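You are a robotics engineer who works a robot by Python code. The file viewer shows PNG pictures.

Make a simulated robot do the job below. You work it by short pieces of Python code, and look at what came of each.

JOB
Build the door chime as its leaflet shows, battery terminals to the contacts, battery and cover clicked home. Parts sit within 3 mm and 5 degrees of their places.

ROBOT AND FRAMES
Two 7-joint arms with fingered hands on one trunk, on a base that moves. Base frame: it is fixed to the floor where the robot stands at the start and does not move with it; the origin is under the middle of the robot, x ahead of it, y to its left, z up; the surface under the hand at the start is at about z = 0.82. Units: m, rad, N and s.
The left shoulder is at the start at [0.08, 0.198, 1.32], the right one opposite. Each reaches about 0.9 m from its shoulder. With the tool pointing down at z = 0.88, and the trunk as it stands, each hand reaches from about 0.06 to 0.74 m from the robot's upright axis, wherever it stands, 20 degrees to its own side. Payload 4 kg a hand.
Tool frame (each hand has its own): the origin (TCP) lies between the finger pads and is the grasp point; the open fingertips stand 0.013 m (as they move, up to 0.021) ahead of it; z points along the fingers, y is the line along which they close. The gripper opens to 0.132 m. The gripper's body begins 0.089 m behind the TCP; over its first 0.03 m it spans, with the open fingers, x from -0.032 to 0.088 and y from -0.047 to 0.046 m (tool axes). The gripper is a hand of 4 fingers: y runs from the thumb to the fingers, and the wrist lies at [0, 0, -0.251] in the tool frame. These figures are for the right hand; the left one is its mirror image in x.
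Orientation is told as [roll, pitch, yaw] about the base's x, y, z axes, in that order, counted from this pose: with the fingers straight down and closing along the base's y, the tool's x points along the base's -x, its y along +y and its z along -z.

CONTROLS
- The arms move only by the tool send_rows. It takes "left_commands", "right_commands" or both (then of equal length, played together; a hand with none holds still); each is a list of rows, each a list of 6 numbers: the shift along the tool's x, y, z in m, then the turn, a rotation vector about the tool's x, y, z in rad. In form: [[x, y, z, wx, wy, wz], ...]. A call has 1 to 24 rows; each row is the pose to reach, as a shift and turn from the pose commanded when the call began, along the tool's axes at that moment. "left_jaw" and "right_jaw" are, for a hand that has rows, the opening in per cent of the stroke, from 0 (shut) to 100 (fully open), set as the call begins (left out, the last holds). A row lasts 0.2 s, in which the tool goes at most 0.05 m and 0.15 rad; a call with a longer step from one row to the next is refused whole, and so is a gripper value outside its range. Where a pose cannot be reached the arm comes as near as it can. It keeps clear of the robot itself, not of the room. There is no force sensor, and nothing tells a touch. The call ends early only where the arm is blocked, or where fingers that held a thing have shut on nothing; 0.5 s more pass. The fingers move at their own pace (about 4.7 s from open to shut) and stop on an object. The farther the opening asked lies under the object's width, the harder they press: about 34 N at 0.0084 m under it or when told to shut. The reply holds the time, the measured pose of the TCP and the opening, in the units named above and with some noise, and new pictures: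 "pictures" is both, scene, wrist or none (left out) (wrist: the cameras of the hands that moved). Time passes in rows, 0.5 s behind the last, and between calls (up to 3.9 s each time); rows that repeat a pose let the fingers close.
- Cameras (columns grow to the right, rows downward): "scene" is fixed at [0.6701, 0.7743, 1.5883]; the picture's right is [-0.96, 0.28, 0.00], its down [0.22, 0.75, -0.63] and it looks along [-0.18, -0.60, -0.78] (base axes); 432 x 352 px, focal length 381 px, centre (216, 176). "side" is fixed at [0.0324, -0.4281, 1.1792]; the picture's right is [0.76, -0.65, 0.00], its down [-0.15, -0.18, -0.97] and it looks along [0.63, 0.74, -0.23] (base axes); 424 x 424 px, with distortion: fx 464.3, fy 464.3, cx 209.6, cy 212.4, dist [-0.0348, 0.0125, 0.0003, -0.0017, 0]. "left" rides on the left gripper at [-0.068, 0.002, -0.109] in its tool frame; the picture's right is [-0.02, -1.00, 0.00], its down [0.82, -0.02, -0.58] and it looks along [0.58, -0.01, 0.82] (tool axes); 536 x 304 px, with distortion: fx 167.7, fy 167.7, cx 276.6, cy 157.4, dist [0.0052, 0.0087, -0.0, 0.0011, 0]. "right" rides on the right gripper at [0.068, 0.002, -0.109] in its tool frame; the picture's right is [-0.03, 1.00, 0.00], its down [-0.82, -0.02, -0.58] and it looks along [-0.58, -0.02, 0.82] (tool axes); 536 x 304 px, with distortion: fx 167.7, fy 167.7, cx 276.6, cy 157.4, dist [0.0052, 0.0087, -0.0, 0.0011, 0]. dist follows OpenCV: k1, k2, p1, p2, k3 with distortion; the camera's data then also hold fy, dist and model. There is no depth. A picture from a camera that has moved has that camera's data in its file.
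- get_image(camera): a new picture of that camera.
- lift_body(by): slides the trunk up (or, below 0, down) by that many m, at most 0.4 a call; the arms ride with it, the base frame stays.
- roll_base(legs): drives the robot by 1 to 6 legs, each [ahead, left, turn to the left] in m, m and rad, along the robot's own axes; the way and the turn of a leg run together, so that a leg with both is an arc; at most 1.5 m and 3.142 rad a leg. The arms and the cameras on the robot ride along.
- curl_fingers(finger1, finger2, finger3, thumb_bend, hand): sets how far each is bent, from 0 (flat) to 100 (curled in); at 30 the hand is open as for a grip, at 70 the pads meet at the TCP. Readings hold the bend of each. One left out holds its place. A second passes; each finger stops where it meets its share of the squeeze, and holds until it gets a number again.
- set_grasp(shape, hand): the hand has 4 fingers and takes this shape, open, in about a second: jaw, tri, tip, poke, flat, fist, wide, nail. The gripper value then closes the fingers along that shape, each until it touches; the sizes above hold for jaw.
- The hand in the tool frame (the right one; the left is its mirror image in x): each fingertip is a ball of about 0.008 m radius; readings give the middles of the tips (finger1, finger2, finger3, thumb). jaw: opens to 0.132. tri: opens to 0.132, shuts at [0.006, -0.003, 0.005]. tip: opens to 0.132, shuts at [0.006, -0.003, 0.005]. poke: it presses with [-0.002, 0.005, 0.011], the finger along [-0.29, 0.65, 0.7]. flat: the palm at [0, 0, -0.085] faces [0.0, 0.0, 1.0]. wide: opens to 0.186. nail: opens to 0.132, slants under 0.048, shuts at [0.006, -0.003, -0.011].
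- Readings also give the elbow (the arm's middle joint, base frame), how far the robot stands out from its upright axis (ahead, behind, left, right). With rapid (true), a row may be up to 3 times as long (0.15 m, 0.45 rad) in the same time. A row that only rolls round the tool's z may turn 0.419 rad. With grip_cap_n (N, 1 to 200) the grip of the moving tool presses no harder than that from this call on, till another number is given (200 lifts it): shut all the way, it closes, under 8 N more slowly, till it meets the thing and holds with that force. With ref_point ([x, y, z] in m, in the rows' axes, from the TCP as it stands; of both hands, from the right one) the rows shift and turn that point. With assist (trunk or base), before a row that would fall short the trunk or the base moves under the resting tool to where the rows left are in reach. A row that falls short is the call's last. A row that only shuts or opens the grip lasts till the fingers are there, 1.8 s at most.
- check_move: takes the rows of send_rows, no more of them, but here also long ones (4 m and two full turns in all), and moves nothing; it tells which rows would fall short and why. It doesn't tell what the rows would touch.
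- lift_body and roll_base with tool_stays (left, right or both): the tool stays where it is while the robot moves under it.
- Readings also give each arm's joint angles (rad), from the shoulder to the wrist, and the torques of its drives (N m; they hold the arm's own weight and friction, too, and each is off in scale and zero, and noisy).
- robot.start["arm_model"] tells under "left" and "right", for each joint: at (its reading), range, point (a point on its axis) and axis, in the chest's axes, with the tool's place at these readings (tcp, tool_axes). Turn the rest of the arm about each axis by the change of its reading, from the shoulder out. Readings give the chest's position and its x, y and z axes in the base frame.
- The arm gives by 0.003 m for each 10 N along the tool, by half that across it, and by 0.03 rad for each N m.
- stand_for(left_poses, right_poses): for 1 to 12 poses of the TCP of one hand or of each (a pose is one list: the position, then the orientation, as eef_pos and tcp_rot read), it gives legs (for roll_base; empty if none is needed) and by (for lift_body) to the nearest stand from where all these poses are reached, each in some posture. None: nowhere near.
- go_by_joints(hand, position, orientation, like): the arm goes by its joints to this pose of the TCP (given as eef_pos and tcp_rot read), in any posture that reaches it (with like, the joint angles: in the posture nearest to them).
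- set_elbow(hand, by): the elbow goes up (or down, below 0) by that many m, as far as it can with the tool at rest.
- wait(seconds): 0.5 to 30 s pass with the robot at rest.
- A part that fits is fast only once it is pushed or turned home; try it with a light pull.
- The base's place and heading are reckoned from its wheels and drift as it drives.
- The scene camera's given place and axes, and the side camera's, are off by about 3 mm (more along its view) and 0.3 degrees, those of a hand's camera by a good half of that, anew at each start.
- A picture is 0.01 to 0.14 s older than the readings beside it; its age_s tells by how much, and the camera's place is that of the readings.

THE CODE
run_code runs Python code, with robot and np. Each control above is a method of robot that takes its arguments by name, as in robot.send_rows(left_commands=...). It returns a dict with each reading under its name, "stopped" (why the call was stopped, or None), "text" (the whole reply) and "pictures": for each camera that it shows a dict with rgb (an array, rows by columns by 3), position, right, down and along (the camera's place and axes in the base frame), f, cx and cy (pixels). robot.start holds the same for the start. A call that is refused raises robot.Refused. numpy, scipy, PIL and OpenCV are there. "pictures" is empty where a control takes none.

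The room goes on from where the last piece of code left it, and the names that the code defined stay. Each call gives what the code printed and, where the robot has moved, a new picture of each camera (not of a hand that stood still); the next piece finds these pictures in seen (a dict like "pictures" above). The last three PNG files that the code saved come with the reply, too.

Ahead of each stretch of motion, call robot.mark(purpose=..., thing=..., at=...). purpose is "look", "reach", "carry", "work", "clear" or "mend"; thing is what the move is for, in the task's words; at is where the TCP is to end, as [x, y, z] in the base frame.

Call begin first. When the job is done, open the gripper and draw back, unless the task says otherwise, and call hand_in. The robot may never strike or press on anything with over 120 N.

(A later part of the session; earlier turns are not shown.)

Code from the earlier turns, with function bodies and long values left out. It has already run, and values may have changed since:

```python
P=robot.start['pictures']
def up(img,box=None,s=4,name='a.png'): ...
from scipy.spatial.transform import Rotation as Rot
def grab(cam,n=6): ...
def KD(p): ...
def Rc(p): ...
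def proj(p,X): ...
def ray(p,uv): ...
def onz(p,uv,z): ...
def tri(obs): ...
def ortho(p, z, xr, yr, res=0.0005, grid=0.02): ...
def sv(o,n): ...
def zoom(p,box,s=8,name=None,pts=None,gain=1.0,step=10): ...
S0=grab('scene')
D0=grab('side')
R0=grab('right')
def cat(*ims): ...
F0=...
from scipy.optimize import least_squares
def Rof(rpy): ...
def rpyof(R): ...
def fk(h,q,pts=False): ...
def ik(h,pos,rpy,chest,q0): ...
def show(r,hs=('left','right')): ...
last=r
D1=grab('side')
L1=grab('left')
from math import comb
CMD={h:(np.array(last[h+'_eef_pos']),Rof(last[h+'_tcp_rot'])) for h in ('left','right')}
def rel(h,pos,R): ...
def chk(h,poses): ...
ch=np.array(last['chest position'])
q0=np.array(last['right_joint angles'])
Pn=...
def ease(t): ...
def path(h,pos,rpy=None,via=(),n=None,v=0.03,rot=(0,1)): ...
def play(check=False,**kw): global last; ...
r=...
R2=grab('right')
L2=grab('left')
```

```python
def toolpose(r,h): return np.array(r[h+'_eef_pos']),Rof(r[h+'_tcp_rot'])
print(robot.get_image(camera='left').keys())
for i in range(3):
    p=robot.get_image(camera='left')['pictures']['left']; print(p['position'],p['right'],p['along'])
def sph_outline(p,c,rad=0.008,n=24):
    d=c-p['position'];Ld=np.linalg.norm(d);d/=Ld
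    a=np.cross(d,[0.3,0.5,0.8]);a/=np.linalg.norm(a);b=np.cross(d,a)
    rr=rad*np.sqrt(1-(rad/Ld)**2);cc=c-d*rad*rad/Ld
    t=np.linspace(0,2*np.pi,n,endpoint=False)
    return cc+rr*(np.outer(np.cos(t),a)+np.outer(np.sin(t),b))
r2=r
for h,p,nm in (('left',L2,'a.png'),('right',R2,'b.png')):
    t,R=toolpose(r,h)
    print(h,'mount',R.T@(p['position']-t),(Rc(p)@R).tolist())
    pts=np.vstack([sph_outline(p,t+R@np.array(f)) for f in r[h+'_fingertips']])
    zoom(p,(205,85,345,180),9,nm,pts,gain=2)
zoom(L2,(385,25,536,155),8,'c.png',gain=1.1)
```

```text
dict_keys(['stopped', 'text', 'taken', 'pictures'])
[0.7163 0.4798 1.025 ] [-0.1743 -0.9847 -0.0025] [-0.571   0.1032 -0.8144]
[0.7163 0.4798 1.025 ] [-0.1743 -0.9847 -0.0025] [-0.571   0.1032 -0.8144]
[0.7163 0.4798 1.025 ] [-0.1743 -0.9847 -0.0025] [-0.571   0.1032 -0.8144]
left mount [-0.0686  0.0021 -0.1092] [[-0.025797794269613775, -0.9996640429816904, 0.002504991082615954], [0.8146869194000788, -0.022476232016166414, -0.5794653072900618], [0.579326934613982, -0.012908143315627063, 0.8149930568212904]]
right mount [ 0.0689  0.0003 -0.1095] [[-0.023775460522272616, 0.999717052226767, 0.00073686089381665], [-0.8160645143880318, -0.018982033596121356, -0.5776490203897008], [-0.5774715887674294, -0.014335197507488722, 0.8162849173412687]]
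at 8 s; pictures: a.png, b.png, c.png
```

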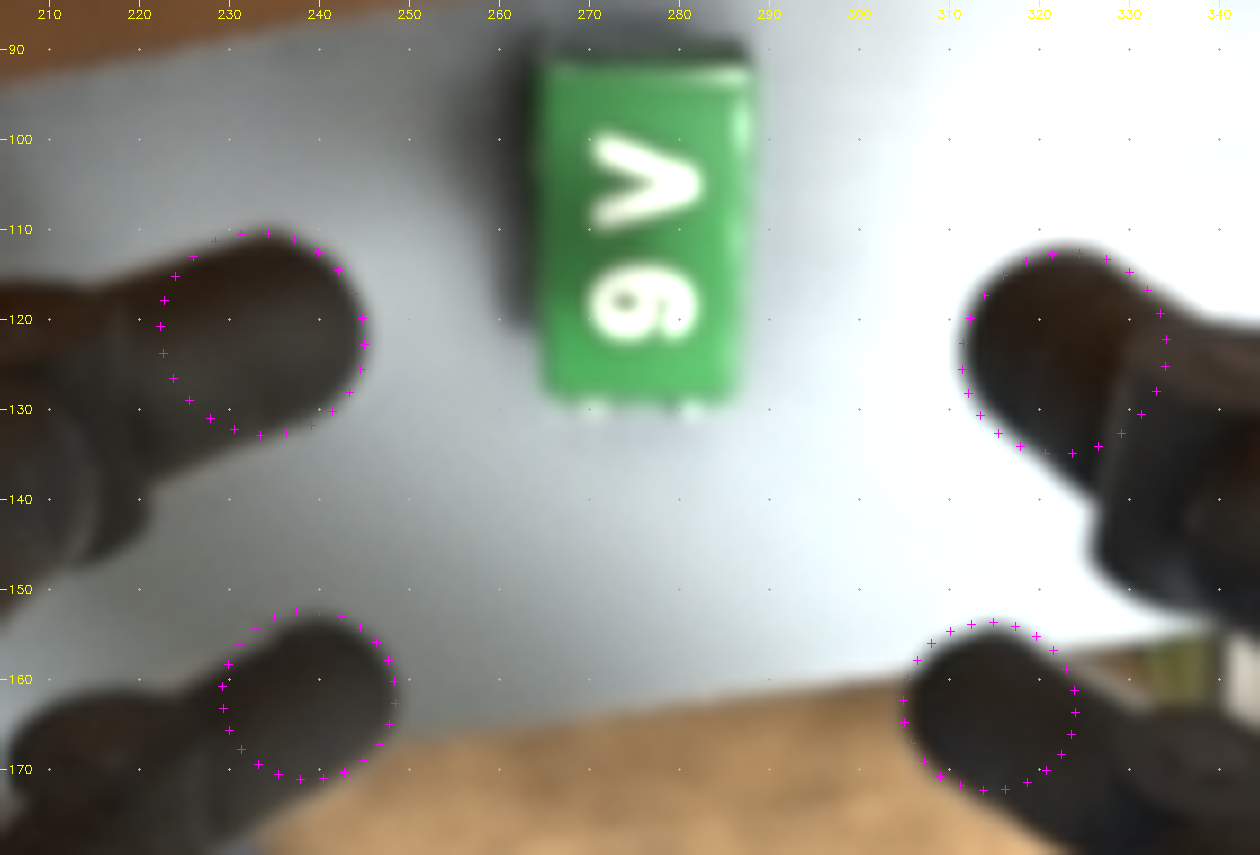

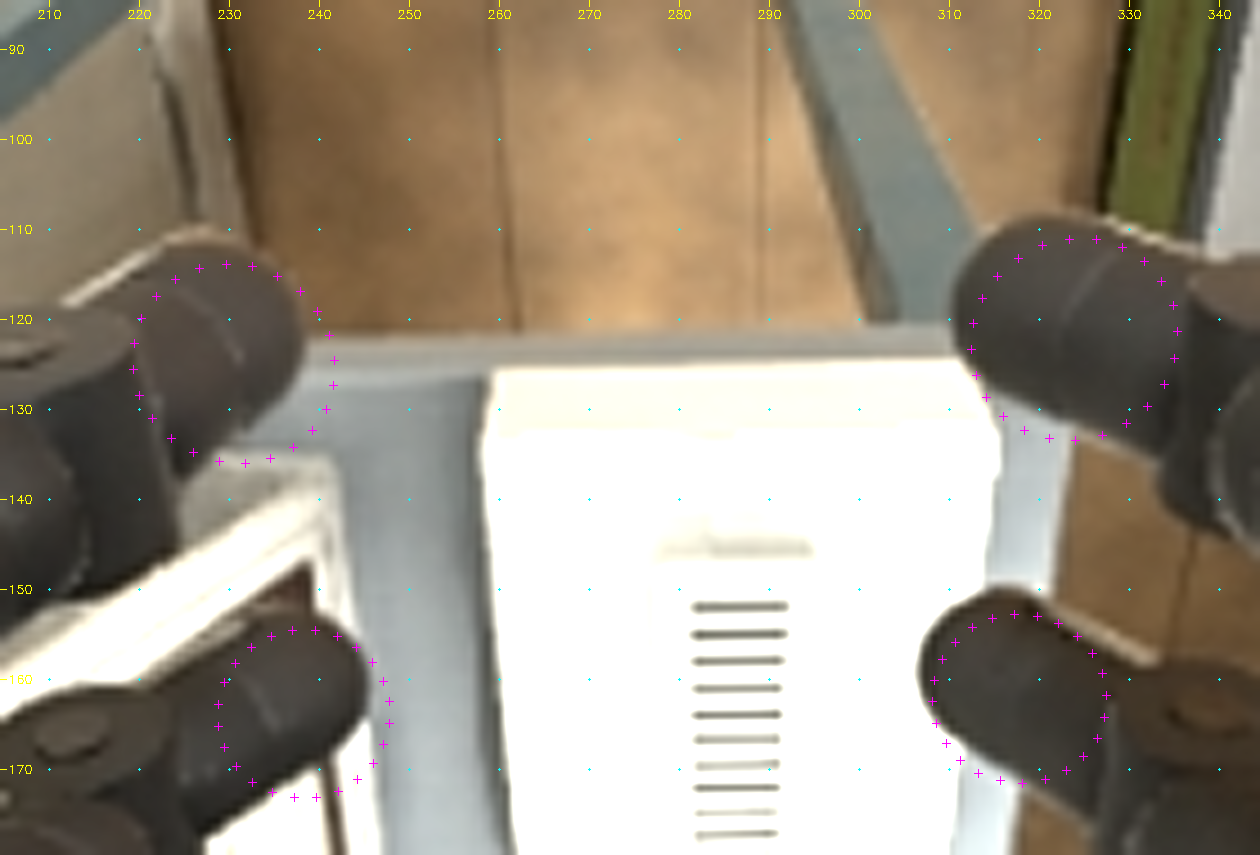

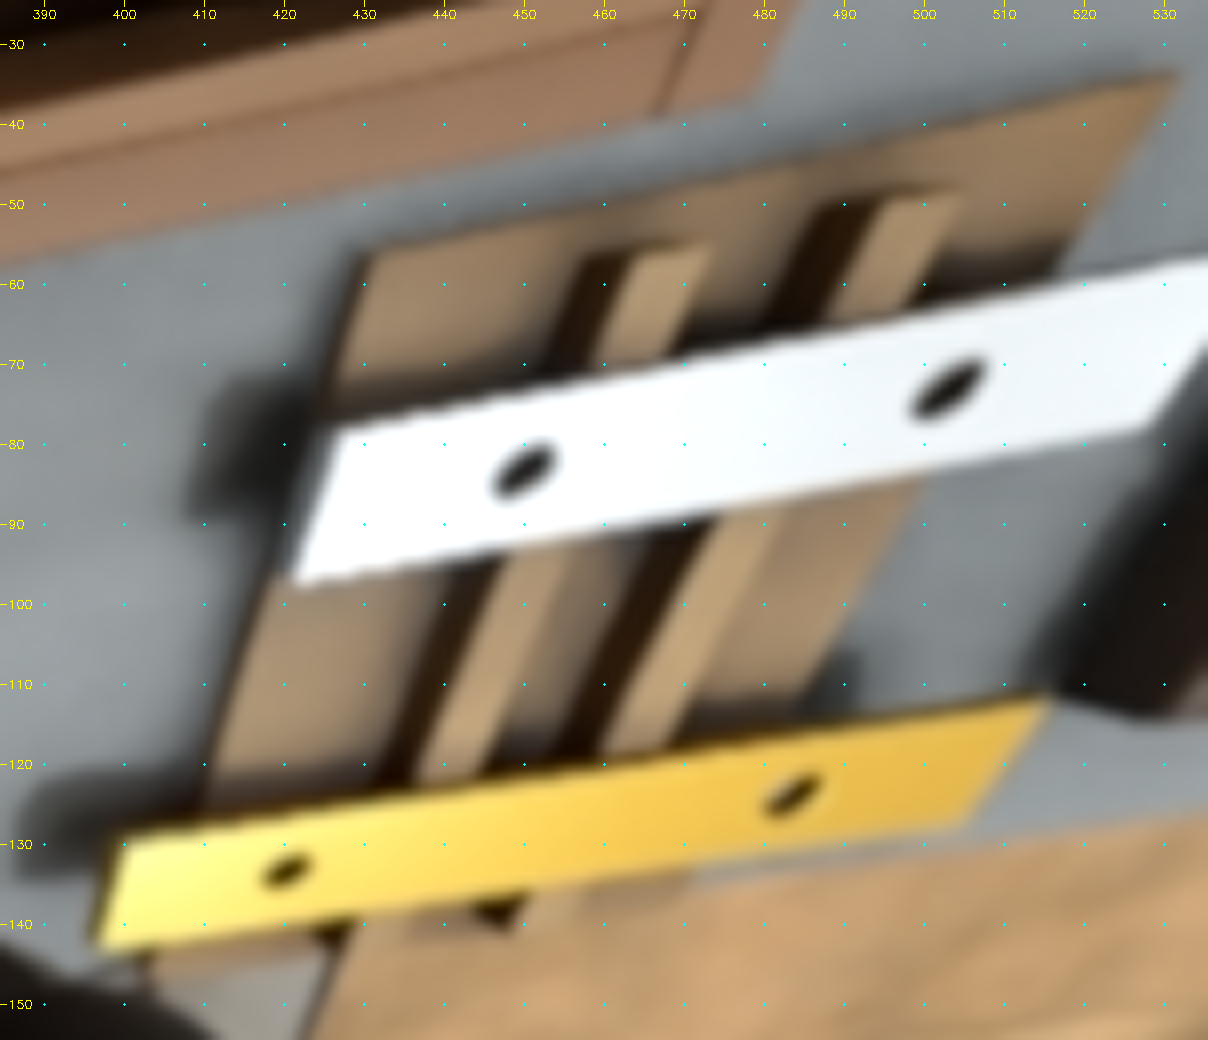

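```python
V={'S':('scene',S0),'D':('side',D0),'R':('right',R0),'L1':('left',L1),'L2':('left',L2),'R2':('right',R2)}
OBS=[(c,k,uv,0.6) for k,o in F0.items() for c,uv in o.items()]
def add(v,d,s=0.5):
    for k,uv in d.items(): OBS.append((v,k,uv,0.25 if k[1:3]=='h_' else s))
add('L1',dict(bh_l=(293.6,37.6),bh_r=(346,38.6),br_fl=(273.7,27.3),br_nl=(273.7,47),br_fr=(368.8,29.2),br_nr=(363.6,47.7),rack_nl=(287,62),rack_nr=(342.7,62.5),bas_nl=(380.3,37.7),bas_nr=(502.5,36.3),pla_nl=(396,26.8),pin_nl=(454,9.7),pin_nr=(500.5,7.7)))
add('L2',dict(sh_l=(450.1,83.3),sh_r=(503,73.2),bh_l=(420.3,133.3),bh_r=(483.4,123.9),br_fl=(399.8,129.5),br_nl=(396.8,143.6),br_fr=(516.3,111.3),br_nr=(505,127.5),st_fl=(426.5,78.3),st_nl=(421.2,97.7),st_nr=(528.5,77.7),rack_fl=(430.8,56.2),rack_fr=(532.3,33.3),rl_a=(463.7,56),rl_b=(473.5,54.5),rr_a=(494.8,49.8),rr_b=(505,48),bat_fl=(264.8,91.3),bat_fr=(288.3,91.8),bat_nr=(286.4,129.5),bat_nl=(264.7,129.3)))
add('R2',dict(cov_fr=(258,132.8),cov_nr=(315.8,132.5),cov_fl=(263,188.5),cov_nl=(308.5,188),rid_fr=(277.7,147.2),rid_nr=(295.7,147),rid_fl=(278.7,185),rid_nl=(293.5,184.8),bas_fr=(258.6,193.3),bas_nr=(304.5,192.5),pla_fr=(263.2,198.5),pla_nr=(300.5,197.8),pin_fr=(268,213.5),pin_nr=(295.8,215.6),pin_nl=(295.3,226.3),pin_fl=(269.5,228.7),hol_fr=(274.5,203.3),hol_nr=(289.3,203)))
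add('R',dict(br_nr=(391.8,43),br_fr=(388.5,55.3),br_nl=(458.3,39),br_fl=(452,51.2),st_nr=(387.3,76.3),st_nl=(433.3,74),st_fl=(429.3,84),rr_b=(395,91.3),rr_a=(399,91.2),rl_b=(406.3,91),rl_a=(410.2,90.8)))
add('S',dict(br_nr=(188.3,195.3),br_fr=(180.3,197),br_nl=(200.7,235.5),br_fl=(192,238),st_nr=(166.2,204.7),st_nl=(175,237.2),st_fl=(166.5,239.6),rack_fl=(158.7,242.3)))
TIPS=[]
for h,p,d in (('left',L2,[(0.2,-0.2),(0.2,0.1),(-0.1,0),(-0.1,-0.4)]),('right',R2,[(-2.2,-2.5),(-1.8,-2.5),(-2.3,-2.5),(-3,-3)])):
    t,R=toolpose(r2,h)
    for f,dd in zip(r2[h+'_fingertips'],d):
        X=t+R@np.array(f); TIPS.append((h,p,X,proj(p,X)[0]+dd))
def corr(p,d):
    M=Rc(p); q=dict(p); q['position']=np.array(p['position'])+M.T@d[:3]
    M2=Rot.from_rotvec(d[3:]).as_matrix()@M; q['right'],q['down'],q['along']=M2; return q
CAMS=['scene','side','left','right']; PT={}
def BA(verbose=True):
    global CAL,PT,VC
    from collections import Counter
    cnt=Counter(k for _,k,_,_ in OBS); ks=[k for k in cnt if cnt[k]>1]; vs=[v for v in V if V[v][0] in('left','right')]
    ki={k:i for i,k in enumerate(ks)}
    Xi=np.array([PT[k] if k in PT else tri([(V[v][1],uv) for v,kk,uv,_ in OBS if kk==k])[0] for k in ks])
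    by={v:[(ki[k],uv,s) for vv,k,uv,s in OBS if vv==v and k in ki] for v in V}
    def un(x):
        cal=dict(zip(CAMS,x[:24].reshape(4,6))); dv=dict(zip(vs,x[24:24+6*len(vs)].reshape(-1,6))); X=x[24+6*len(vs):].reshape(-1,3)
        vc={v:corr(p,cal[c]+dv.get(v,0)) for v,(c,p) in V.items()}; return cal,dv,X,vc
    def f(x):
        cal,dv,X,vc=un(x); o=[]
        for v,l in by.items():
            if l: o.append(((proj(vc[v],X[[a[0] for a in l]])-np.array([a[1] for a in l]))/np.array([a[2] for a in l])[:,None]).ravel())
        for c in CAMS: o.append(cal[c]/(np.repeat([0.005,0.006],3) if c in CAMS[:2] else np.repeat([0.002,0.004],3)))
        for v in vs: o.append(dv[v]/(np.repeat([0.002,0.003],3) if v=='R' else np.repeat([0.0003,0.001],3)))
        for h,p,Xt,uv in TIPS: o.append((proj(corr(p,cal[h]),Xt)[0]-uv)/(0.7 if h=='left' else 1.5))
        return np.concatenate(o)
    s=least_squares(f,np.r_[np.zeros(24+6*len(vs)),Xi.ravel()],x_scale=0.001,loss='soft_l1',f_scale=2,max_nfev=15)
    CAL,dv,X,VC=un(s.x); PT=dict(zip(ks,X))
    print('rms',np.sqrt(np.mean(s.fun**2))); 
    for c in CAMS: print(c,CAL[c]*1000)
    if verbose:
        for v in vs: print(v,np.round(dv[v]*1000,2))
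        for k in ks: print(k,PT[k])
BA()
```

```text
rms 0.4219982756660411
scene [-1.2165 -3.1273  3.8268  1.8551 -1.3268  1.6112]
side [ 0.5032 -0.4802 -2.6202  2.9592  0.8636 -1.3192]
left [ 0.0805  0.214   0.375  -1.2353  1.2633 -2.3868]
right [ 1.1957  1.7011 -0.5328  3.4386 -2.4698  0.0085]
R [-0.53  1.54 -1.59  0.56 -1.08 -1.64]
L1 [-0.12  0.04 -0.02 -0.01  0.24 -0.07]
L2 [ 0.09 -0.06  0.08 -0.08 -0.11 -0.09]
R2 [-0.04  0.01 -0.    0.15  0.09  0.18]
cov_nl [0.5888 0.0295 0.8541]
cov_nr [ 0.5882 -0.1039  0.8536]
cov_fr [ 0.6877 -0.1048  0.853 ]
cov_fl [0.6882 0.0295 0.8542]
rid_nl [0.623  0.0081 0.8651]
rid_nr [ 0.6228 -0.083   0.8651]
rid_fr [ 0.6535 -0.0833  0.865 ]
rid_fl [0.6537 0.0074 0.8667]
bas_nl [0.5908 0.2141 0.8347]
bas_nr [0.5909 0.0676 0.8336]
bas_fr [0.7035 0.0675 0.8348]
bas_fl [0.7024 0.2156 0.8348]
pla_nl [0.6013 0.2035 0.8419]
pla_nr [0.6011 0.0775 0.842 ]
pla_fr [0.6921 0.0781 0.8431]
pla_fl [0.6926 0.2041 0.8422]
pin_nl [0.6129 0.1629 0.8626]
pin_nr [0.6131 0.119  0.8622]
pin_fr [0.6813 0.1082 0.8619]
pin_fl [0.6806 0.1736 0.8621]
bh_r [0.5896 0.2574 0.8371]
bh_l [0.5895 0.3231 0.837 ]
sh_r [0.6456 0.2691 0.8378]
sh_l [0.6455 0.3126 0.8376]
tab [ 0.5632 -0.1028  0.8179]
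hol_nr [0.6293 0.0845 0.8509]
hol_fr [0.6644 0.0849 0.8509]
bat_nr [0.6246 0.4844 0.8373]
bat_fr [0.6672 0.4761 0.8375]
bat_fl [0.6725 0.5006 0.8379]
bat_nl [0.6296 0.5099 0.8379]
rack_nl [0.5622 0.3291 0.8244]
rack_nr [0.5628 0.2501 0.8237]
rack_fr [0.6721 0.2506 0.8245]
br_fl [0.599  0.3484 0.8367]
br_nl [0.5795 0.3477 0.8369]
br_fr [0.5994 0.2327 0.8373]
br_nr [0.5803 0.2324 0.8371]
st_fl [0.6549 0.3368 0.8371]
st_nl [0.6354 0.3354 0.8365]
st_nr [0.6362 0.2446 0.8377]
rack_fl [0.6734 0.3348 0.8308]
rl_a [0.6678 0.3067 0.833 ]
rl_b [0.6674 0.2986 0.8329]
rr_a [0.6675 0.2828 0.8334]
rr_b [0.667  0.2747 0.8329]
at 8 s; pictures: none, as the robot has not moved
```

```python
def hold(h,n=1): return [CMD[h]]*n
def cg(c,n=6): return corr(grab(c,n),CAL[c])
robot.mark(purpose='reach',thing='battery',at=[0.6482,0.493,0.8385])
r=play(left=path('left',[0.6482,0.493,0.8385],[0,0,-0.2],n=7))
L3r=grab('left'); L3=corr(L3r,CAL['left']); r3=r
if r['stopped'] is None and abs(r['left_eef_pos'][2]-0.839)<0.0013:
    r=play(left=hold('left',2),left_jaw=0,grip_cap_n=25)
L4=cg('left')
sv(cat(zoom(L3,(220,90,335,190),6,gain=1.8),zoom(L4,(220,90,335,190),6,gain=1.8)),'a.png')
```

```text
left cmd [0.6482 0.493  0.8385] [ 0.   0.  -0.2] err mm [ 1.1 -0.1  0. ]
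stopped None clock 9.4
left [0.6493 0.4929 0.8385] [-0.001  0.003 -0.201] w 0.0469 bend [56.0, 56.0, 56.0, 56.0]
  tips [[-0.0181, 0.0322, 0.0054], [0.018, 0.0322, 0.005], [0.0178, -0.0322, 0.0053], [-0.0182, -0.0326, 0.0053]]
  q [0.578, 0.412, 0.672, 0.529, 0.644, -1.97, 1.438] tau [-0.73, 16.24, 13.44, 7.9, -0.17, 0.07, 0.04] elb [0.3889, 0.3222, 1.117]
chest [0.1184, 0.001, 1.3164] [0.1148, 0.0009, 0.001]
left cmd [0.6482 0.493  0.8385] [ 0.   0.  -0.2] err mm [0.8 0.5 0.1]
stopped None clock 11.2
left [0.649  0.4935 0.8386] [-0.001  0.001 -0.201] w 0.0219 bend [64.0, 64.0, 65.0, 64.0]
  tips [[-0.018, 0.019, 0.0046], [0.018, 0.0187, 0.0038], [0.018, -0.0172, 0.0039], [-0.0181, -0.0175, 0.0044]]
  q [0.578, 0.41, 0.672, 0.529, 0.644, -1.969, 1.436] tau [-0.63, 16.36, 13.28, 7.87, -0.04, -0.05, 0.03] elb [0.3903, 0.3244, 1.1147]
chest [0.1185, 0.0011, 1.3164] [0.1148, 0.0009, 0.001]
at 11 s; pictures: scene, left, side, a.png
```

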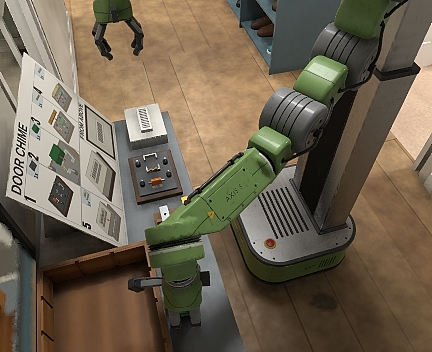

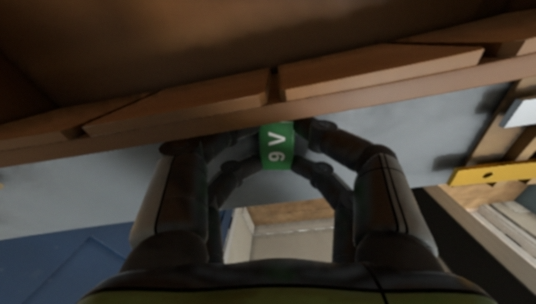

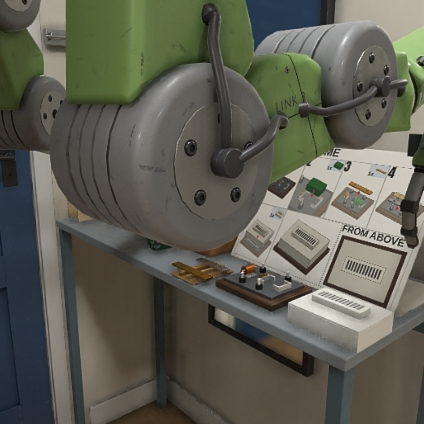

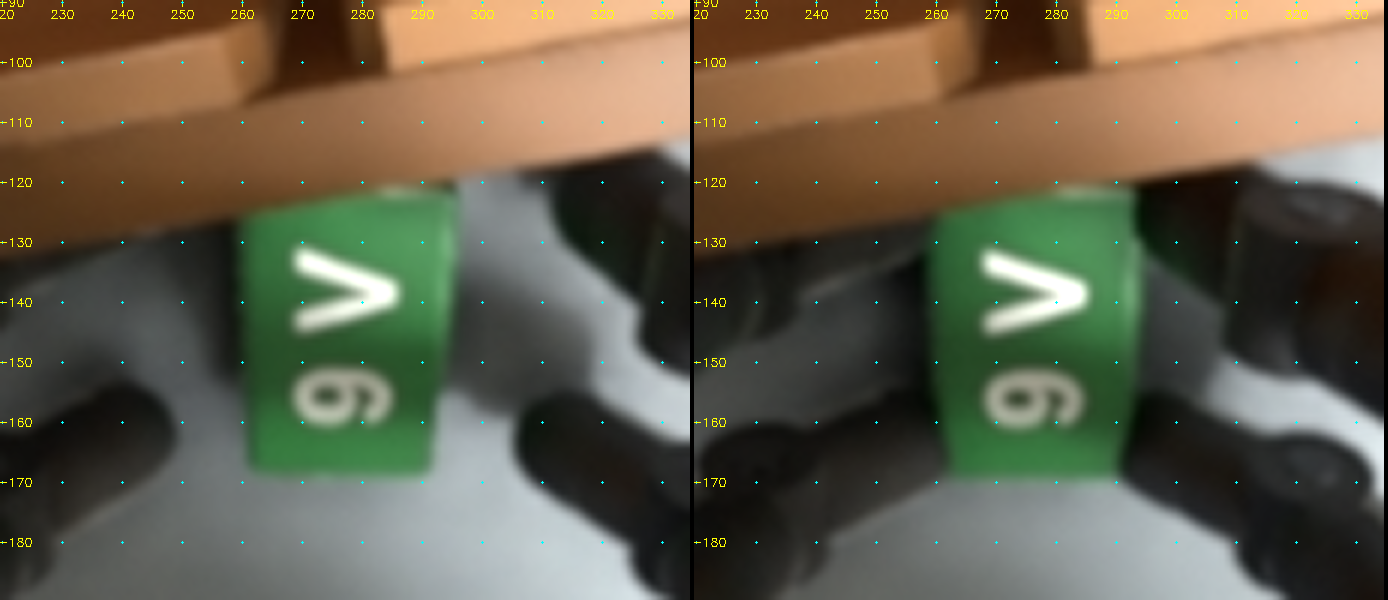

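```python
robot.mark(purpose='carry',thing='battery',at=[0.6468,0.111,0.861])
pp=path('left',[0.646,0.155,0.912],[0,0,-np.pi/2],via=[[0.646,0.493,0.96],[0.62,0.46,0.95]],n=23,rot=(0.25,1))
r=play(check=True,left=pp); r5=r
L5r=grab('left');L5=corr(L5r,CAL['left'])
zoom(L5,(195,25,365,190),7,'a.png',gain=1.5,pts=[PT[k] for k in PT if k[:3] in('pin','pla','bas','hol')])
sv(ortho(L5,0.851,(0.595,0.70),(0.07,0.18),0.000125,0.01).astype(float)*1.4,'b.png')
```

```text
left cmd [0.646 0.155 0.912] [ 0.      0.     -1.5708] err mm [-0.4 -0.2 -0.4]
stopped None clock 16.7
left [0.6456 0.1548 0.9116] [ 0.002  0.002 -1.567] w 0.0194 bend [64.0, 73.0, 73.0, 64.0]
  tips [[-0.018, 0.019, 0.0046], [0.0178, 0.0059, 0.0007], [0.0179, -0.004, -0.0002], [-0.0182, -0.0164, 0.004]]
  q [-0.096, -0.086, 1.147, 0.852, 0.951, -2.457, 1.051] tau [-0.26, 12.44, 12.74, 7.39, -0.01, -0.02, -0.01] elb [0.3459, 0.1812, 1.0949]
chest [0.1186, -0.0002, 1.3147] [0.1148, 0.0009, 0.001]
at 17 s; pictures: scene, left, side, a.png, b.png
```

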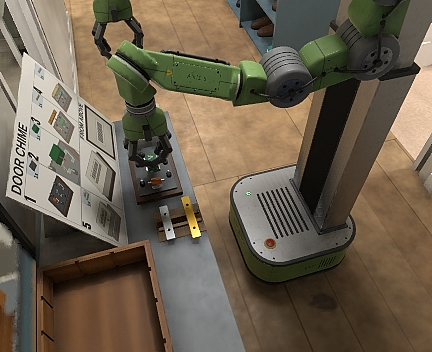

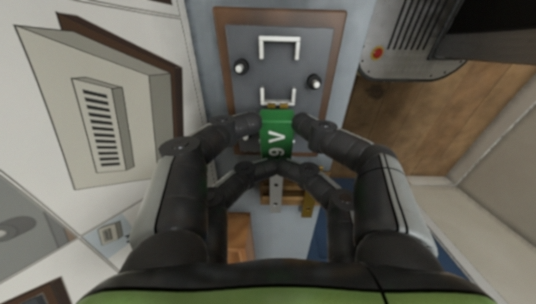

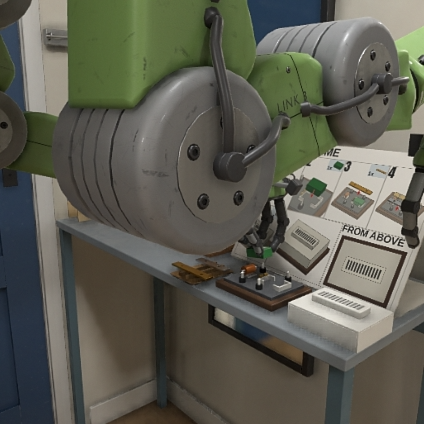

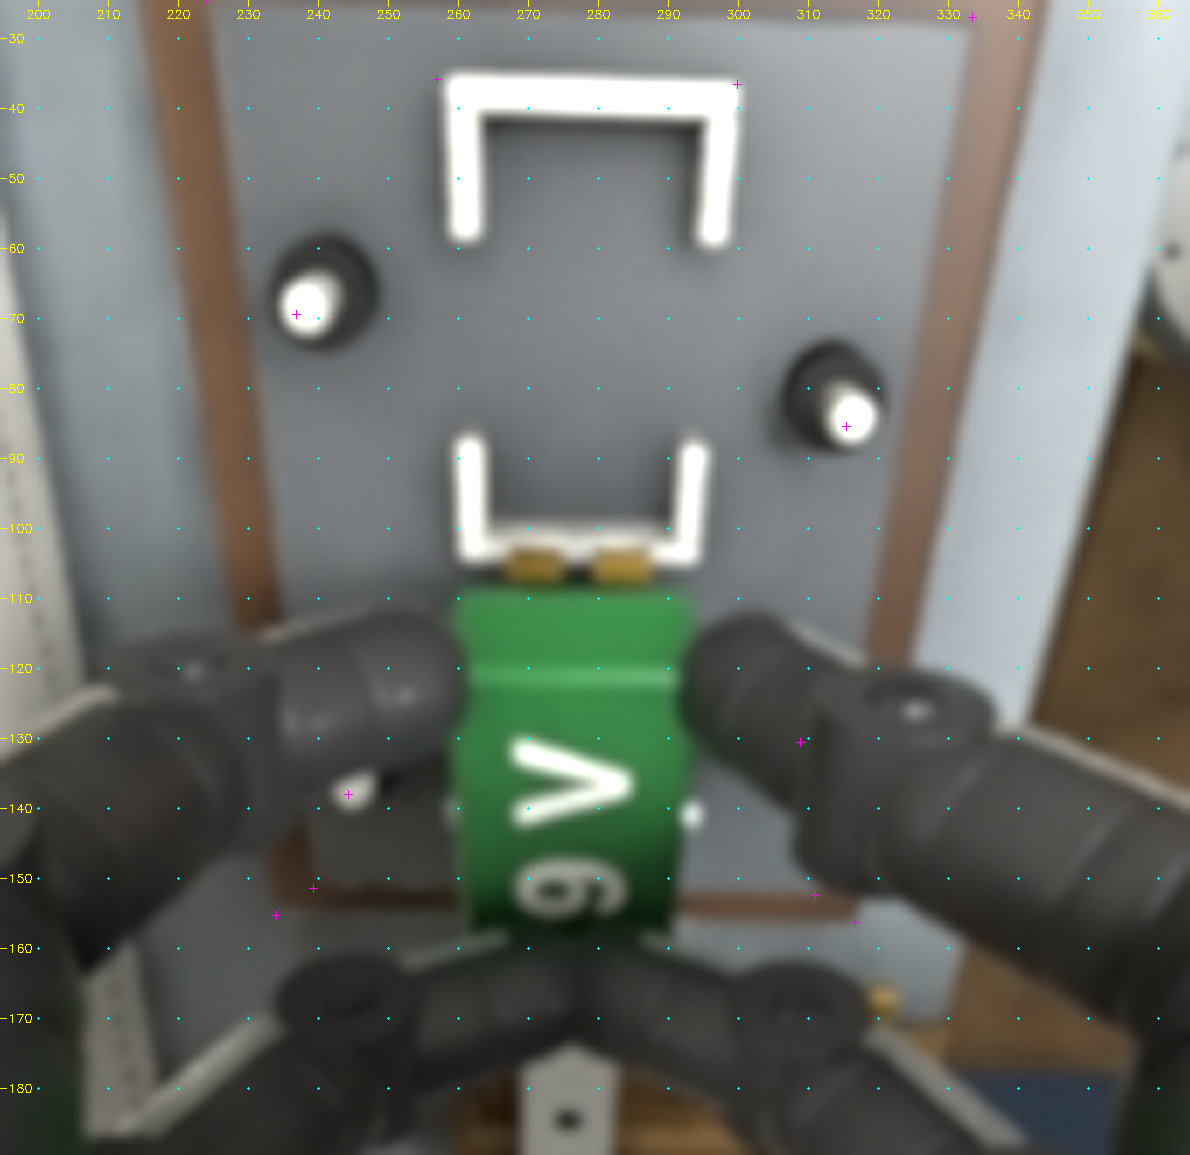

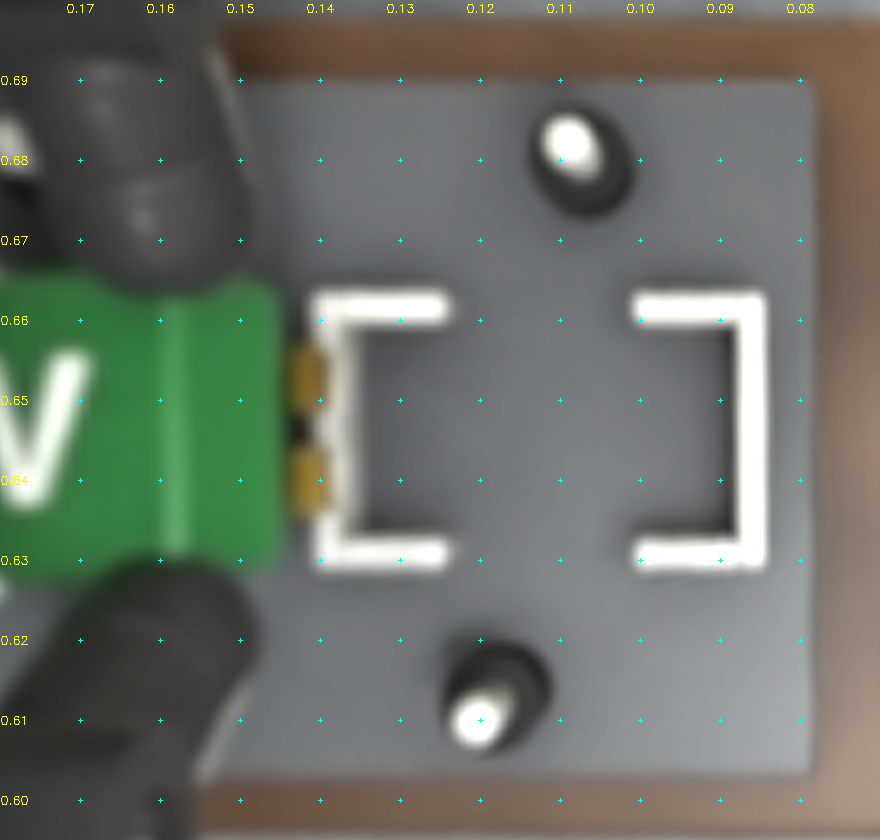

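```python
S5=cg('scene');D5=cg('side');R5=cg('right')
def boxpts(c,R,d,n=6):
    d=np.array(d)/2; P=[]
    for ax in range(3):
        o=[i for i in range(3) if i!=ax]
        for s1 in(-1,1):
            for s2 in(-1,1):
                for t in np.linspace(-1,1,n):
                    v=np.zeros(3);v[ax]=t;v[o[0]]=s1;v[o[1]]=s2;P.append(v*d)
    return np.array(c)+np.array(P)@R.T
def samp(p,X,ch=None):
    uv=proj(p,X).astype(np.float32); im=np.asarray(p['rgb'],np.float32)
    from scipy.ndimage import map_coordinates
    g=im.mean(2) if ch is None else im[...,ch]
    return map_coordinates(g,[uv[:,1],uv[:,0]],order=3,mode='nearest',prefilter=False)
# battery frame: origin at top centre, x toward the terminals, axes as the tool's
Bc=np.array([0.6485,0.4929,0.8376]);BR=Rof([0,0,-0.2])
gx,gy=np.meshgrid(np.arange(-0.016,0.0161,0.0005),np.arange(-0.009,0.0091,0.0005))
G=np.stack([gx.ravel(),gy.ravel(),0*gx.ravel()],1)
nz=lambda a:(a-a.mean())/a.std()
T=nz(samp(VC['L2'],Bc+G@BR.T,0))
def fitbat(p,r,x0,edges=None):
    t,R=toolpose(r,'left')
    def f(x):
        Rb=R@Rot.from_rotvec(x[3:]).as_matrix(); c=t+R@x[:3]
        o=[(nz(samp(p,c+G@Rb.T,0))-T)*0.3]
        if edges:
            for X,ax,val in edges: o.append([(proj(p,c+Rb@np.array(X))[0,ax]-val)/0.5])
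        o.append([x[3]/0.05])
        return np.concatenate(o)
    s=least_squares(f,x0,x_scale=[1e-3]*3+[.03]*3,diff_step=None,jac=lambda x:np.stack([(f(x+d)-f(x-d))/(2*d.sum()) for d in np.diag([1e-4]*3+[3e-3]*3)],1))
    return s.x,s.cost
print('L3',fitbat(L3,r3,np.array([0,0,0.001,0,0,0.])))
print('L3 rear top',BR.T@(onz(L3,(288,121.3),0.8372)-Bc),'front',BR.T@(onz(L3,(276,169.2),0.8374)-Bc),'L2 rear bottom',BR.T@(onz(VC['L2'],(277,88.8),0.8205)-Bc))
x,c=fitbat(L5,r5,np.array([0,0,0.007,0,-0.3,0.]),[([-0.0218,0,0.0004],1,121.3),([-0.0221,0,0.017],1,108.7)]);print('L5',x,c)
x2,c=fitbat(L5,r5,x);print('L5 text only',x2,c)
t,R=toolpose(r5,'left');Rb=R@Rot.from_rotvec(x[3:]).as_matrix();cb=t+R@x[:3]+Rb@[0,0,0.00875]
bp=boxpts(cb,Rb,(0.0445,0.026,0.0175),4)
sv(cat(zoom(D5,(235,225,290,285),11,gain=1.8),zoom(D5,(235,225,290,285),11,gain=1.8,pts=bp)),'a.png')
sv(cat(zoom(L5,(240,95,315,175),8,gain=1.5,pts=bp),zoom(S5,(125,135,175,185),12,pts=bp,gain=1.4)),'b.png')
```

```text
L3 (array([-0.0012, -0.0011, -0.0027,  0.    , -0.0495, -0.0017]), np.float64(24.664570942355798))
L3 rear top [-0.021  -0.0086  0.0004] front [ 0.0222 -0.0011  0.0002] L2 rear bottom [-0.0209 -0.0006  0.0171]
L5 [ 0.001   0.0016  0.0088 -0.0085 -0.2032 -0.0098] 51.14476597095174
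L5 text only [-0.0041  0.0017  0.0001 -0.0087 -0.2786 -0.0099] 49.3456913768075
at 17 s; pictures: a.png, b.png
```

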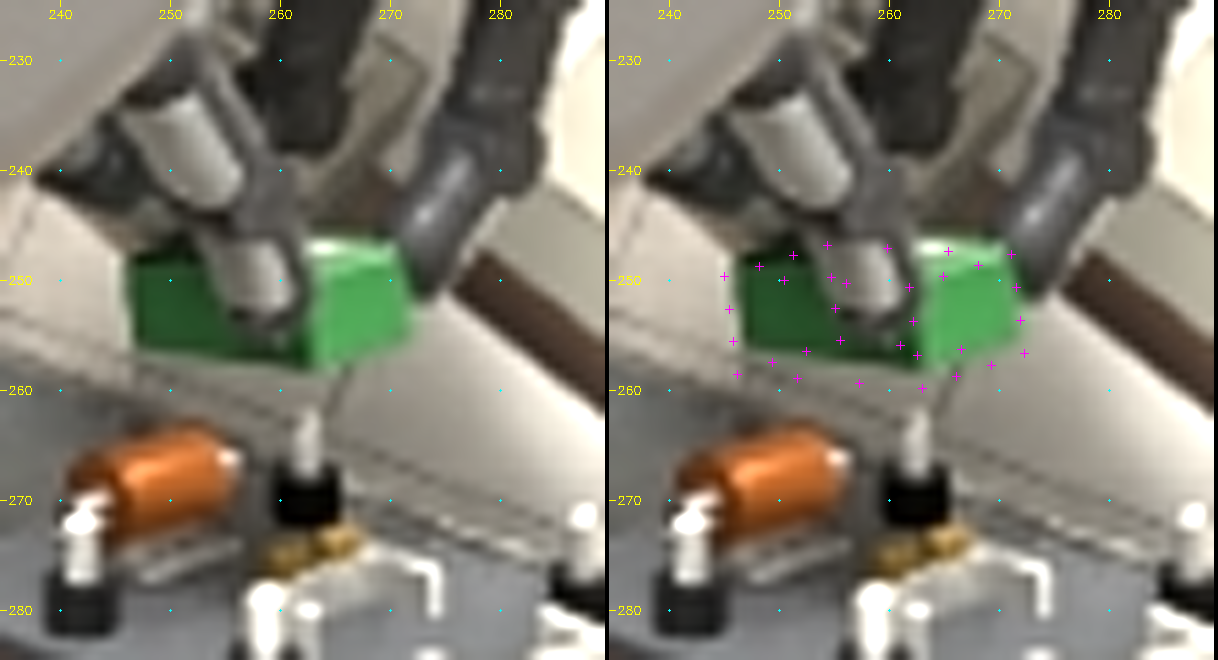

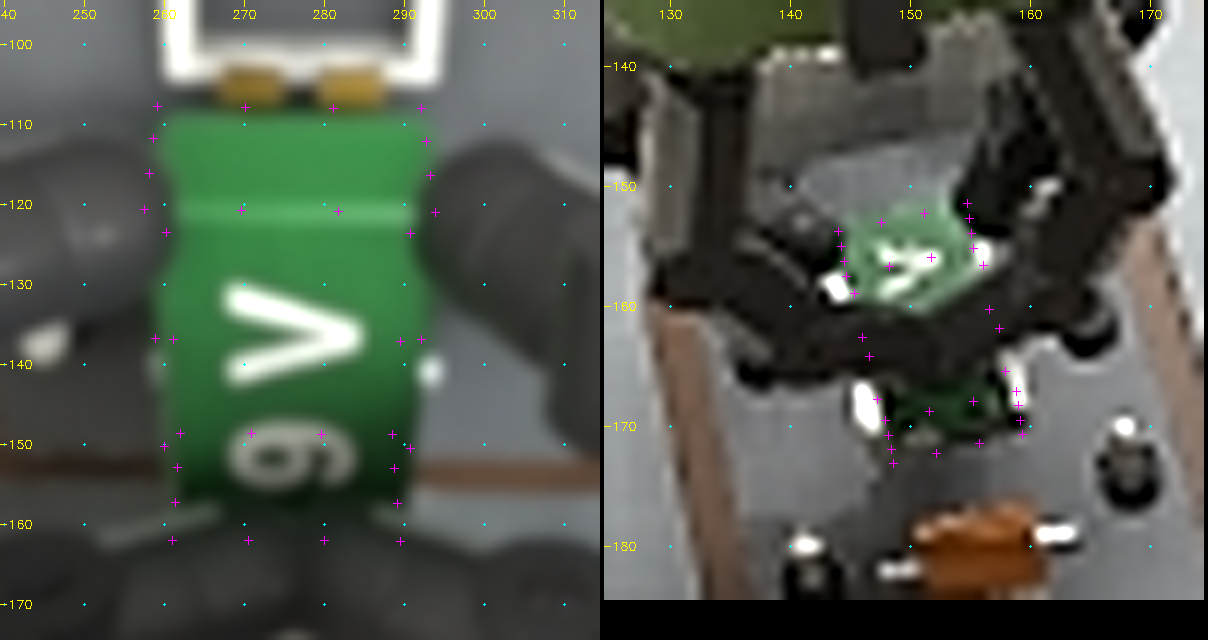

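```python
def blob(p,uv,rad=5,dark=False,frac=0.5):
    g=np.asarray(p['rgb'],float).mean(2); u,v=int(round(uv[0])),int(round(uv[1]))
    w=g[v-rad:v+rad+1,u-rad:u+rad+1]; w=-w if dark else w
    b=np.median(np.r_[w[0],w[-1],w[:,0],w[:,-1]]); w=np.clip(w-(b+frac*(w.max()-b)),0,None)
    yy,xx=np.mgrid[-rad:rad+1,-rad:rad+1]; return (u+(w*xx).sum()/w.sum(),v+(w*yy).sum()/w.sum())
V['L5']=('left',L5r)
add('L5',dict(pin_fr=(238,68.8),pin_nr=(316.4,84.3),pin_fl=(244.7,137.7),hol_fr=(258.3,35.2),hol_nr=(300.2,36.2),pla_nr=(333.2,28.5),pla_fl=(239.3,151.5),bas_fl=(233.5,154.6),bas_nl=(317,156.3)),0.4)
BA(False)
for k in PT:
    if k[:3] in('pin','hol','pla','bh_','sh_'): print(k,PT[k])
L5=VC['L5'];D5=corr(grab('side'),CAL['side'])
def prof(p,a,b,n=200):
    X=np.linspace(a,b,n); return X,samp(p,X)
def ridge(p,a,b):
    X,g=prof(p,np.array(a),np.array(b)); w=np.clip(g-(g.min()+0.6*(g.max()-g.min())),0,None); return (X*w[:,None]).sum(0)/w.sum()
zt=0.851
for y in(0.093,0.098,0.128,0.133): print(y,ridge(L5,[0.656,y,zt],[0.667,y,zt])[0],ridge(L5,[0.625,y,zt],[0.636,y,zt])[0])
for x_ in(0.637,0.646,0.655): print(x_,ridge(L5,[x_,0.081,zt],[x_,0.092,zt])[1])
print('ends',onz(L5,(261,58.7),zt),onz(L5,(261.7,86.8),zt),onz(L5,(296.5,59.8),zt),onz(L5,(293.7,87.7),zt),onz(L5,(262.5,104.7),zt),onz(L5,(292,105.3),zt))
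t,R=toolpose(r5,'left')
def f(x):
    Rl=Rot.from_rotvec(x[3:]).as_matrix(); Rb=R@Rl; c=t+R@x[:3]; W=lambda X:c+Rb@np.array(X)
    o=[(nz(samp(L5,c+G@Rb.T,0))-T)*0.15]
    for X,ax,val in [([-0.021,0,0.0004],1,121.3),([-0.0211,0,0.017],1,108.7),([-0.021,0.013,0.015],0,259.2),([-0.021,-0.013,0.015],0,293.7),([0.008,0.013,0.001],0,260.7),([0.008,-0.013,0.001],0,291.5)]: o.append([(proj(L5,W(X))[0,ax]-val)/0.5])
    for X,uv in [([0.022,-0.0128,0.0004],(245.7,248)),([0.022,-0.0128,0.017],(246.7,256.2)),([-0.0213,-0.0128,0.017],(262.8,258.3)),([-0.0213,0.0128,0.0004],(270.5,246)),([-0.0213,0.0128,0.017],(272,255))]: o.append((proj(D5,W(X))[0]-uv)/0.6)
    o.append([((Rl.T@(np.array([0.0179,0,0.0003])-x[:3]))[2]+0.0078)/0.0005,x[3]/0.03])
    return np.concatenate(o)
s=least_squares(f,[-0.001,0.001,0.005,0,-0.2,0],jac=lambda x:np.stack([(f(x+d)-f(x-d))/(2*d.sum()) for d in np.diag([1e-4]*3+[3e-3]*3)],1),x_scale=[1e-3]*3+[.03]*3)
xb=s.x;print(xb,s.fun[-18:])
```

```text
rms 0.4283492183977254
scene [-1.1307 -3.5966  3.7204  2.5033 -1.5488  1.2785]
side [ 0.3376 -0.2038 -2.5929  3.0248  0.8081 -1.97  ]
left [ 0.0067  0.2514  0.5966 -1.2657  1.2321 -2.5441]
right [ 1.1909  1.6916 -0.3029  2.8761 -3.2064 -0.2523]
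pla_nl [0.601  0.2034 0.8416]
pla_nr [0.6011 0.0785 0.8411]
pla_fr [0.6917 0.078  0.8428]
pla_fl [0.6927 0.2042 0.8423]
pin_nl [0.6126 0.1628 0.8623]
pin_nr [0.6126 0.1185 0.8618]
pin_fr [0.6805 0.1079 0.8617]
pin_fl [0.6803 0.1735 0.8618]
bh_r [0.5893 0.2574 0.8368]
bh_l [0.5893 0.3231 0.8368]
sh_r [0.6454 0.269  0.8376]
sh_l [0.6453 0.3126 0.8373]
hol_nr [0.6292 0.0845 0.8505]
hol_fr [0.6636 0.0847 0.8507]
0.093 0.6615737846949531 0.6308193692582075
0.098 0.6615746787538049 0.6308390327695118
0.128 0.6617604928618179 0.6309731445096403
0.133 0.6617553984179271 0.6309602193864206
0.637 0.08612125105322961
0.646 0.08617098446062706
0.655 0.08616451279487676
ends [0.6617 0.101  0.851 ] [0.6617 0.124  0.851 ] [0.6307 0.101  0.851 ] [0.6312 0.1241 0.851 ] [0.6613 0.1411 0.851 ] [0.6314 0.1409 0.851 ]
[-0.0007  0.0013  0.0053 -0.0014 -0.1805 -0.0098] [-0.1588  0.5189  0.4171 -0.3197 -0.8011  0.468   0.1907 -0.2861  0.1232  0.0846  0.678  -0.555   1.6244  0.6294  0.6634 -0.0683 -0.8442 -0.0467]
at 17 s; pictures: none, as the robot has not moved
```

```python
xb=np.array([-0.0008,0.0012,0.0052,0,-0.19,-0.008])
def tool_for(xo,pos,yaw):
    Rb=Rof([0,0,yaw]); Rt=Rb@Rot.from_rotvec(xo[3:]).as_matrix().T; return np.array(pos)-Rt@xo[:3],Rt
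pt,Rt=tool_for(xb,[0.6463,0.1104,0.873],-np.pi/2-0.003); print(pt,rpyof(Rt))
robot.mark(purpose='carry',thing='battery',at=(pt-[0,0,0.0135]).tolist())
r=play(check=True,left=path('left',pt,Rt,via=[pt+[0,0.003,0.025]],n=7)); r6=r
L6r=grab('left');L6=corr(L6r,CAL['left']);D6=cg('side');R6=cg('right');S6=cg('scene')
def batpts(r,xb,n=4):
    t,R=toolpose(r,'left');Rb=R@Rot.from_rotvec(xb[3:]).as_matrix();return boxpts(t+R@xb[:3]+Rb@[0.0003,0,0.00875],Rb,(0.0445,0.026,0.0175),n)
hp=np.array([[x_,y_,0.851] for x_ in(0.6309,0.6617) for y_ in (0.0861,0.101,0.124,0.139)])
zoom(L6,(215,80,340,190),9,'a.png',gain=1.3,pts=np.vstack([hp,batpts(r,xb,2)]))
sv(cat(zoom(D6,(245,245,305,300),11,gain=1.8),zoom(R6,(255,185,310,240),11,gain=1.6)),'b.png')
```

```text
[0.6451 0.1102 0.8783] [-0.0008  0.19   -1.5819]
left cmd [0.6451 0.1102 0.8783] [-0.0008  0.19   -1.5819] err mm [-0.1019 -0.8167  0.2416]
stopped None clock 18.5
left [0.645  0.1094 0.8785] [ 0.001  0.19  -1.582] w 0.0194 bend [64.0, 73.0, 73.0, 64.0]
  tips [[-0.018, 0.019, 0.0046], [0.0178, 0.0059, 0.0007], [0.0179, -0.004, -0.0002], [-0.0197, -0.0165, 0.0045]]
  q [-0.291, 0.0, 1.009, 0.806, 0.696, -2.365, 1.117] tau [-0.96, 13.33, 12.82, 7.73, -0.4, -0.11, -0.02] elb [0.3482, 0.1482, 1.0899]
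chest [0.1187, -0.0005, 1.3147] [0.1148, 0.0009, 0.001]
at 18 s; pictures: scene, left, side, a.png, b.png
```

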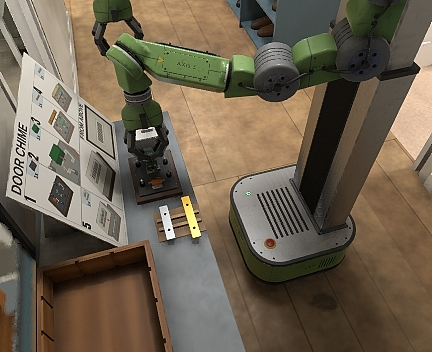

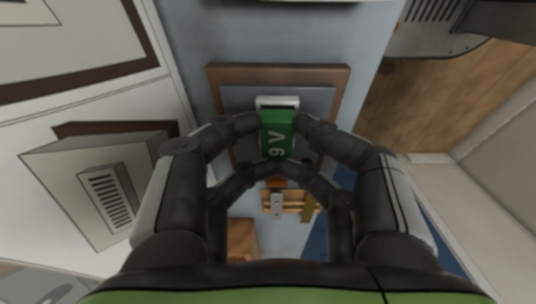

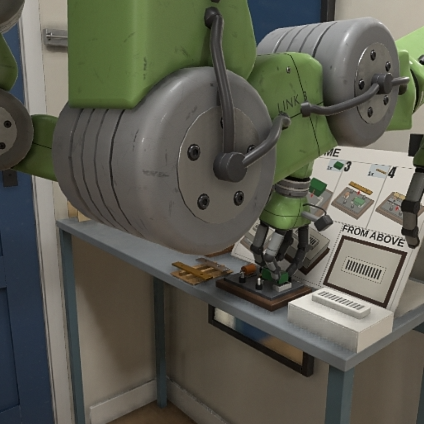

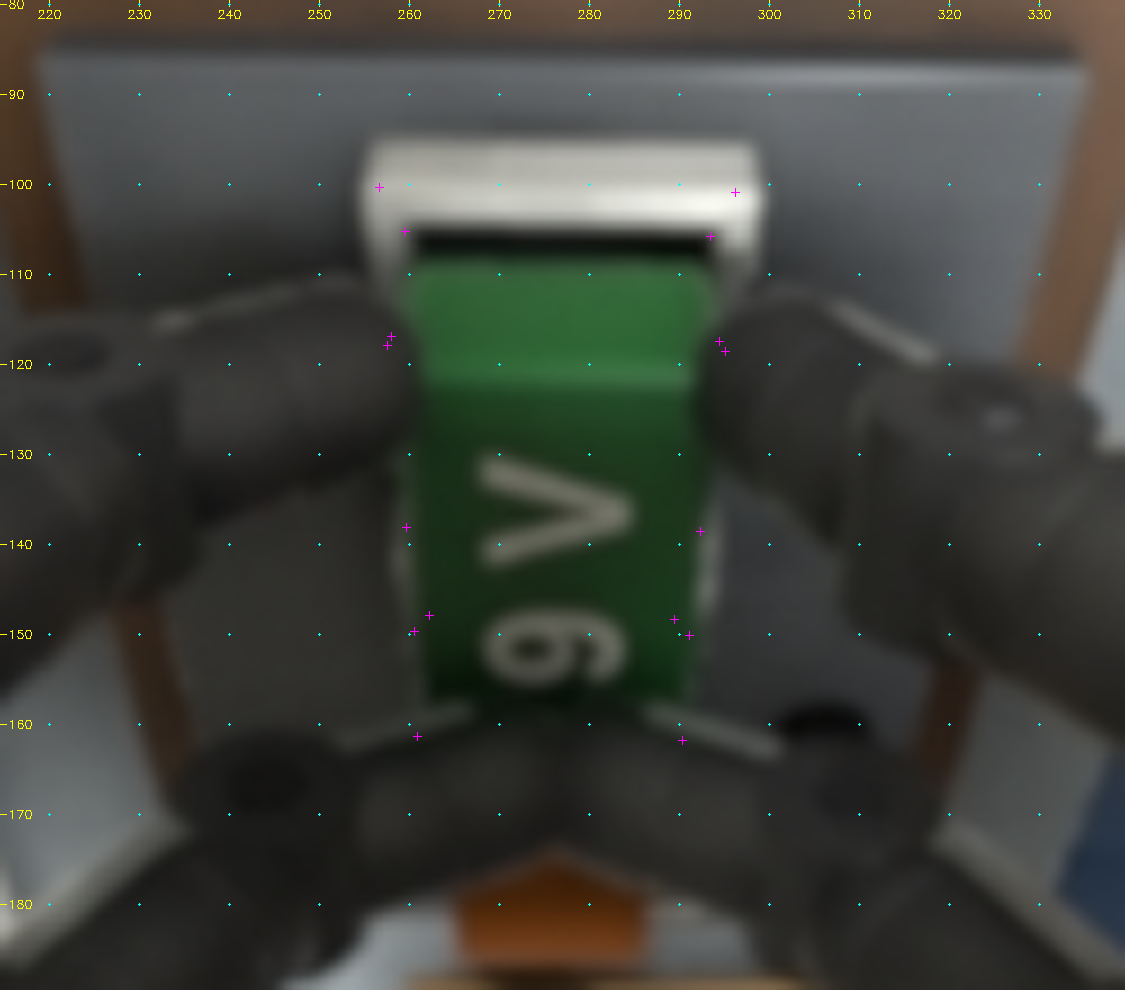

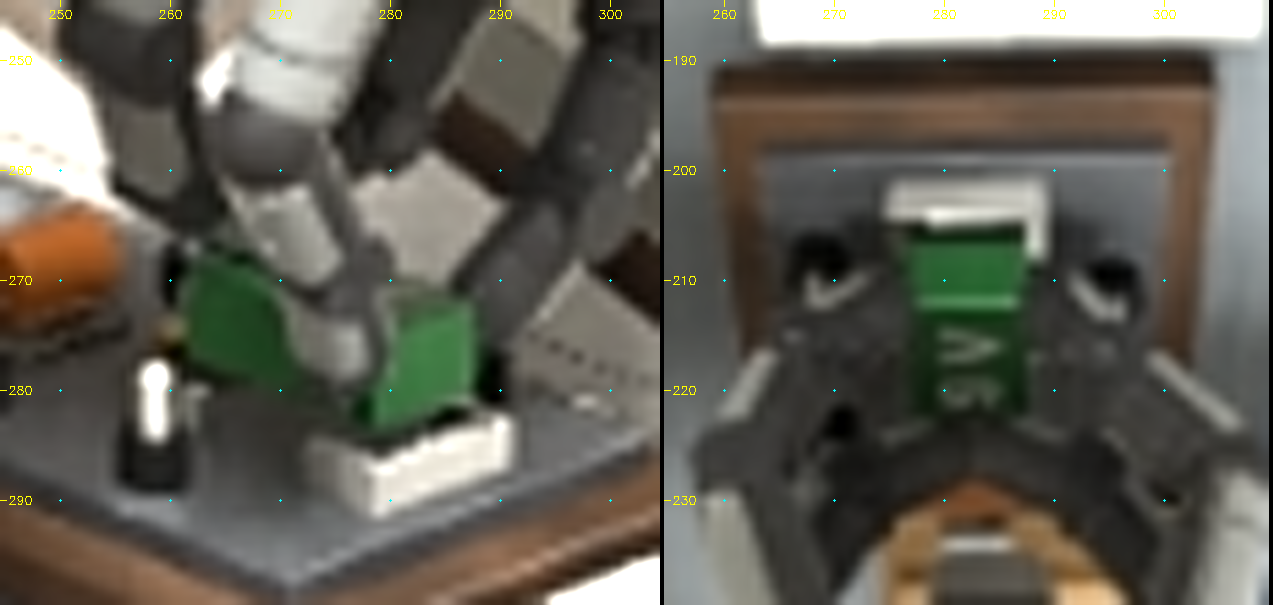

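```python
for p,rr in ((P['left'],robot.start),(L2,r2),(L3r,r3),(L5r,r5),(L6r,r6)):
    t,R=toolpose(rr,'left'); print(R.T@(p['position']-t),(Rc(p)@R)[2],(Rc(p)@R)[0])
print('wall in',onz(L6,(276.5,104.8),0.851),'wall out top',onz(L6,(276.5,100.7),0.851),'wall foot',onz(L6,(277,95),0.842),'plate',onz(L6,(277,86),0.842))
for z in (0.855,0.856,0.857): print(z,'bat rear bottom',onz(L6,(276.5,108.5),z),'top',onz(L6,(276.5,121.3),z+0.0166))
print('x',onz(L6,(254.7,101),0.851),onz(L6,(299,102),0.851),onz(L6,(259.2,110),0.857),onz(L6,(293.7,110),0.857))
hp=np.array([[x_,y_,z] for x_ in(0.6294,0.6632) for y_ in (0.0846,0.101) for z in(0.842,0.851)])
zoom(D6,(250,255,300,298),20,'a.png',gain=1.6,pts=np.vstack([hp,batpts(r,xb,2)]))
```

```text
[-0.0675  0.001  -0.1098] [ 0.5762 -0.0144  0.8172] [-0.0258 -0.9997  0.0005]
[-0.0686  0.0021 -0.1092] [ 0.5793 -0.0129  0.815 ] [-0.0258 -0.9997  0.0025]
[-0.0674  0.0003 -0.1091] [ 0.5776 -0.0142  0.8162] [-0.0264 -0.9996  0.0013]
[-0.0691  0.0025 -0.1091] [ 0.5775 -0.0145  0.8163] [-0.0249 -0.9997 -0.0001]
[-0.0677  0.002  -0.1101] [ 0.5768 -0.0129  0.8168] [-0.0269 -0.9996  0.0032]
wall in [0.6462 0.0896 0.851 ] wall out top [0.6462 0.0862 0.851 ] wall foot [0.6459 0.0859 0.842 ] plate [0.646  0.0786 0.842 ]
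0.855 bat rear bottom [0.6462 0.0906 0.855 ] top [0.646  0.0912 0.8716]
0.856 bat rear bottom [0.6462 0.09   0.856 ] top [0.646  0.0906 0.8726]
0.857 bat rear bottom [0.6461 0.0895 0.857 ] top [0.646  0.0899 0.8736]
x [0.6633 0.0867 0.851 ] [0.6286 0.087  0.851 ] [0.6595 0.091  0.857 ] [0.6328 0.0905 0.857 ]
at 18 s; pictures: a.png
```

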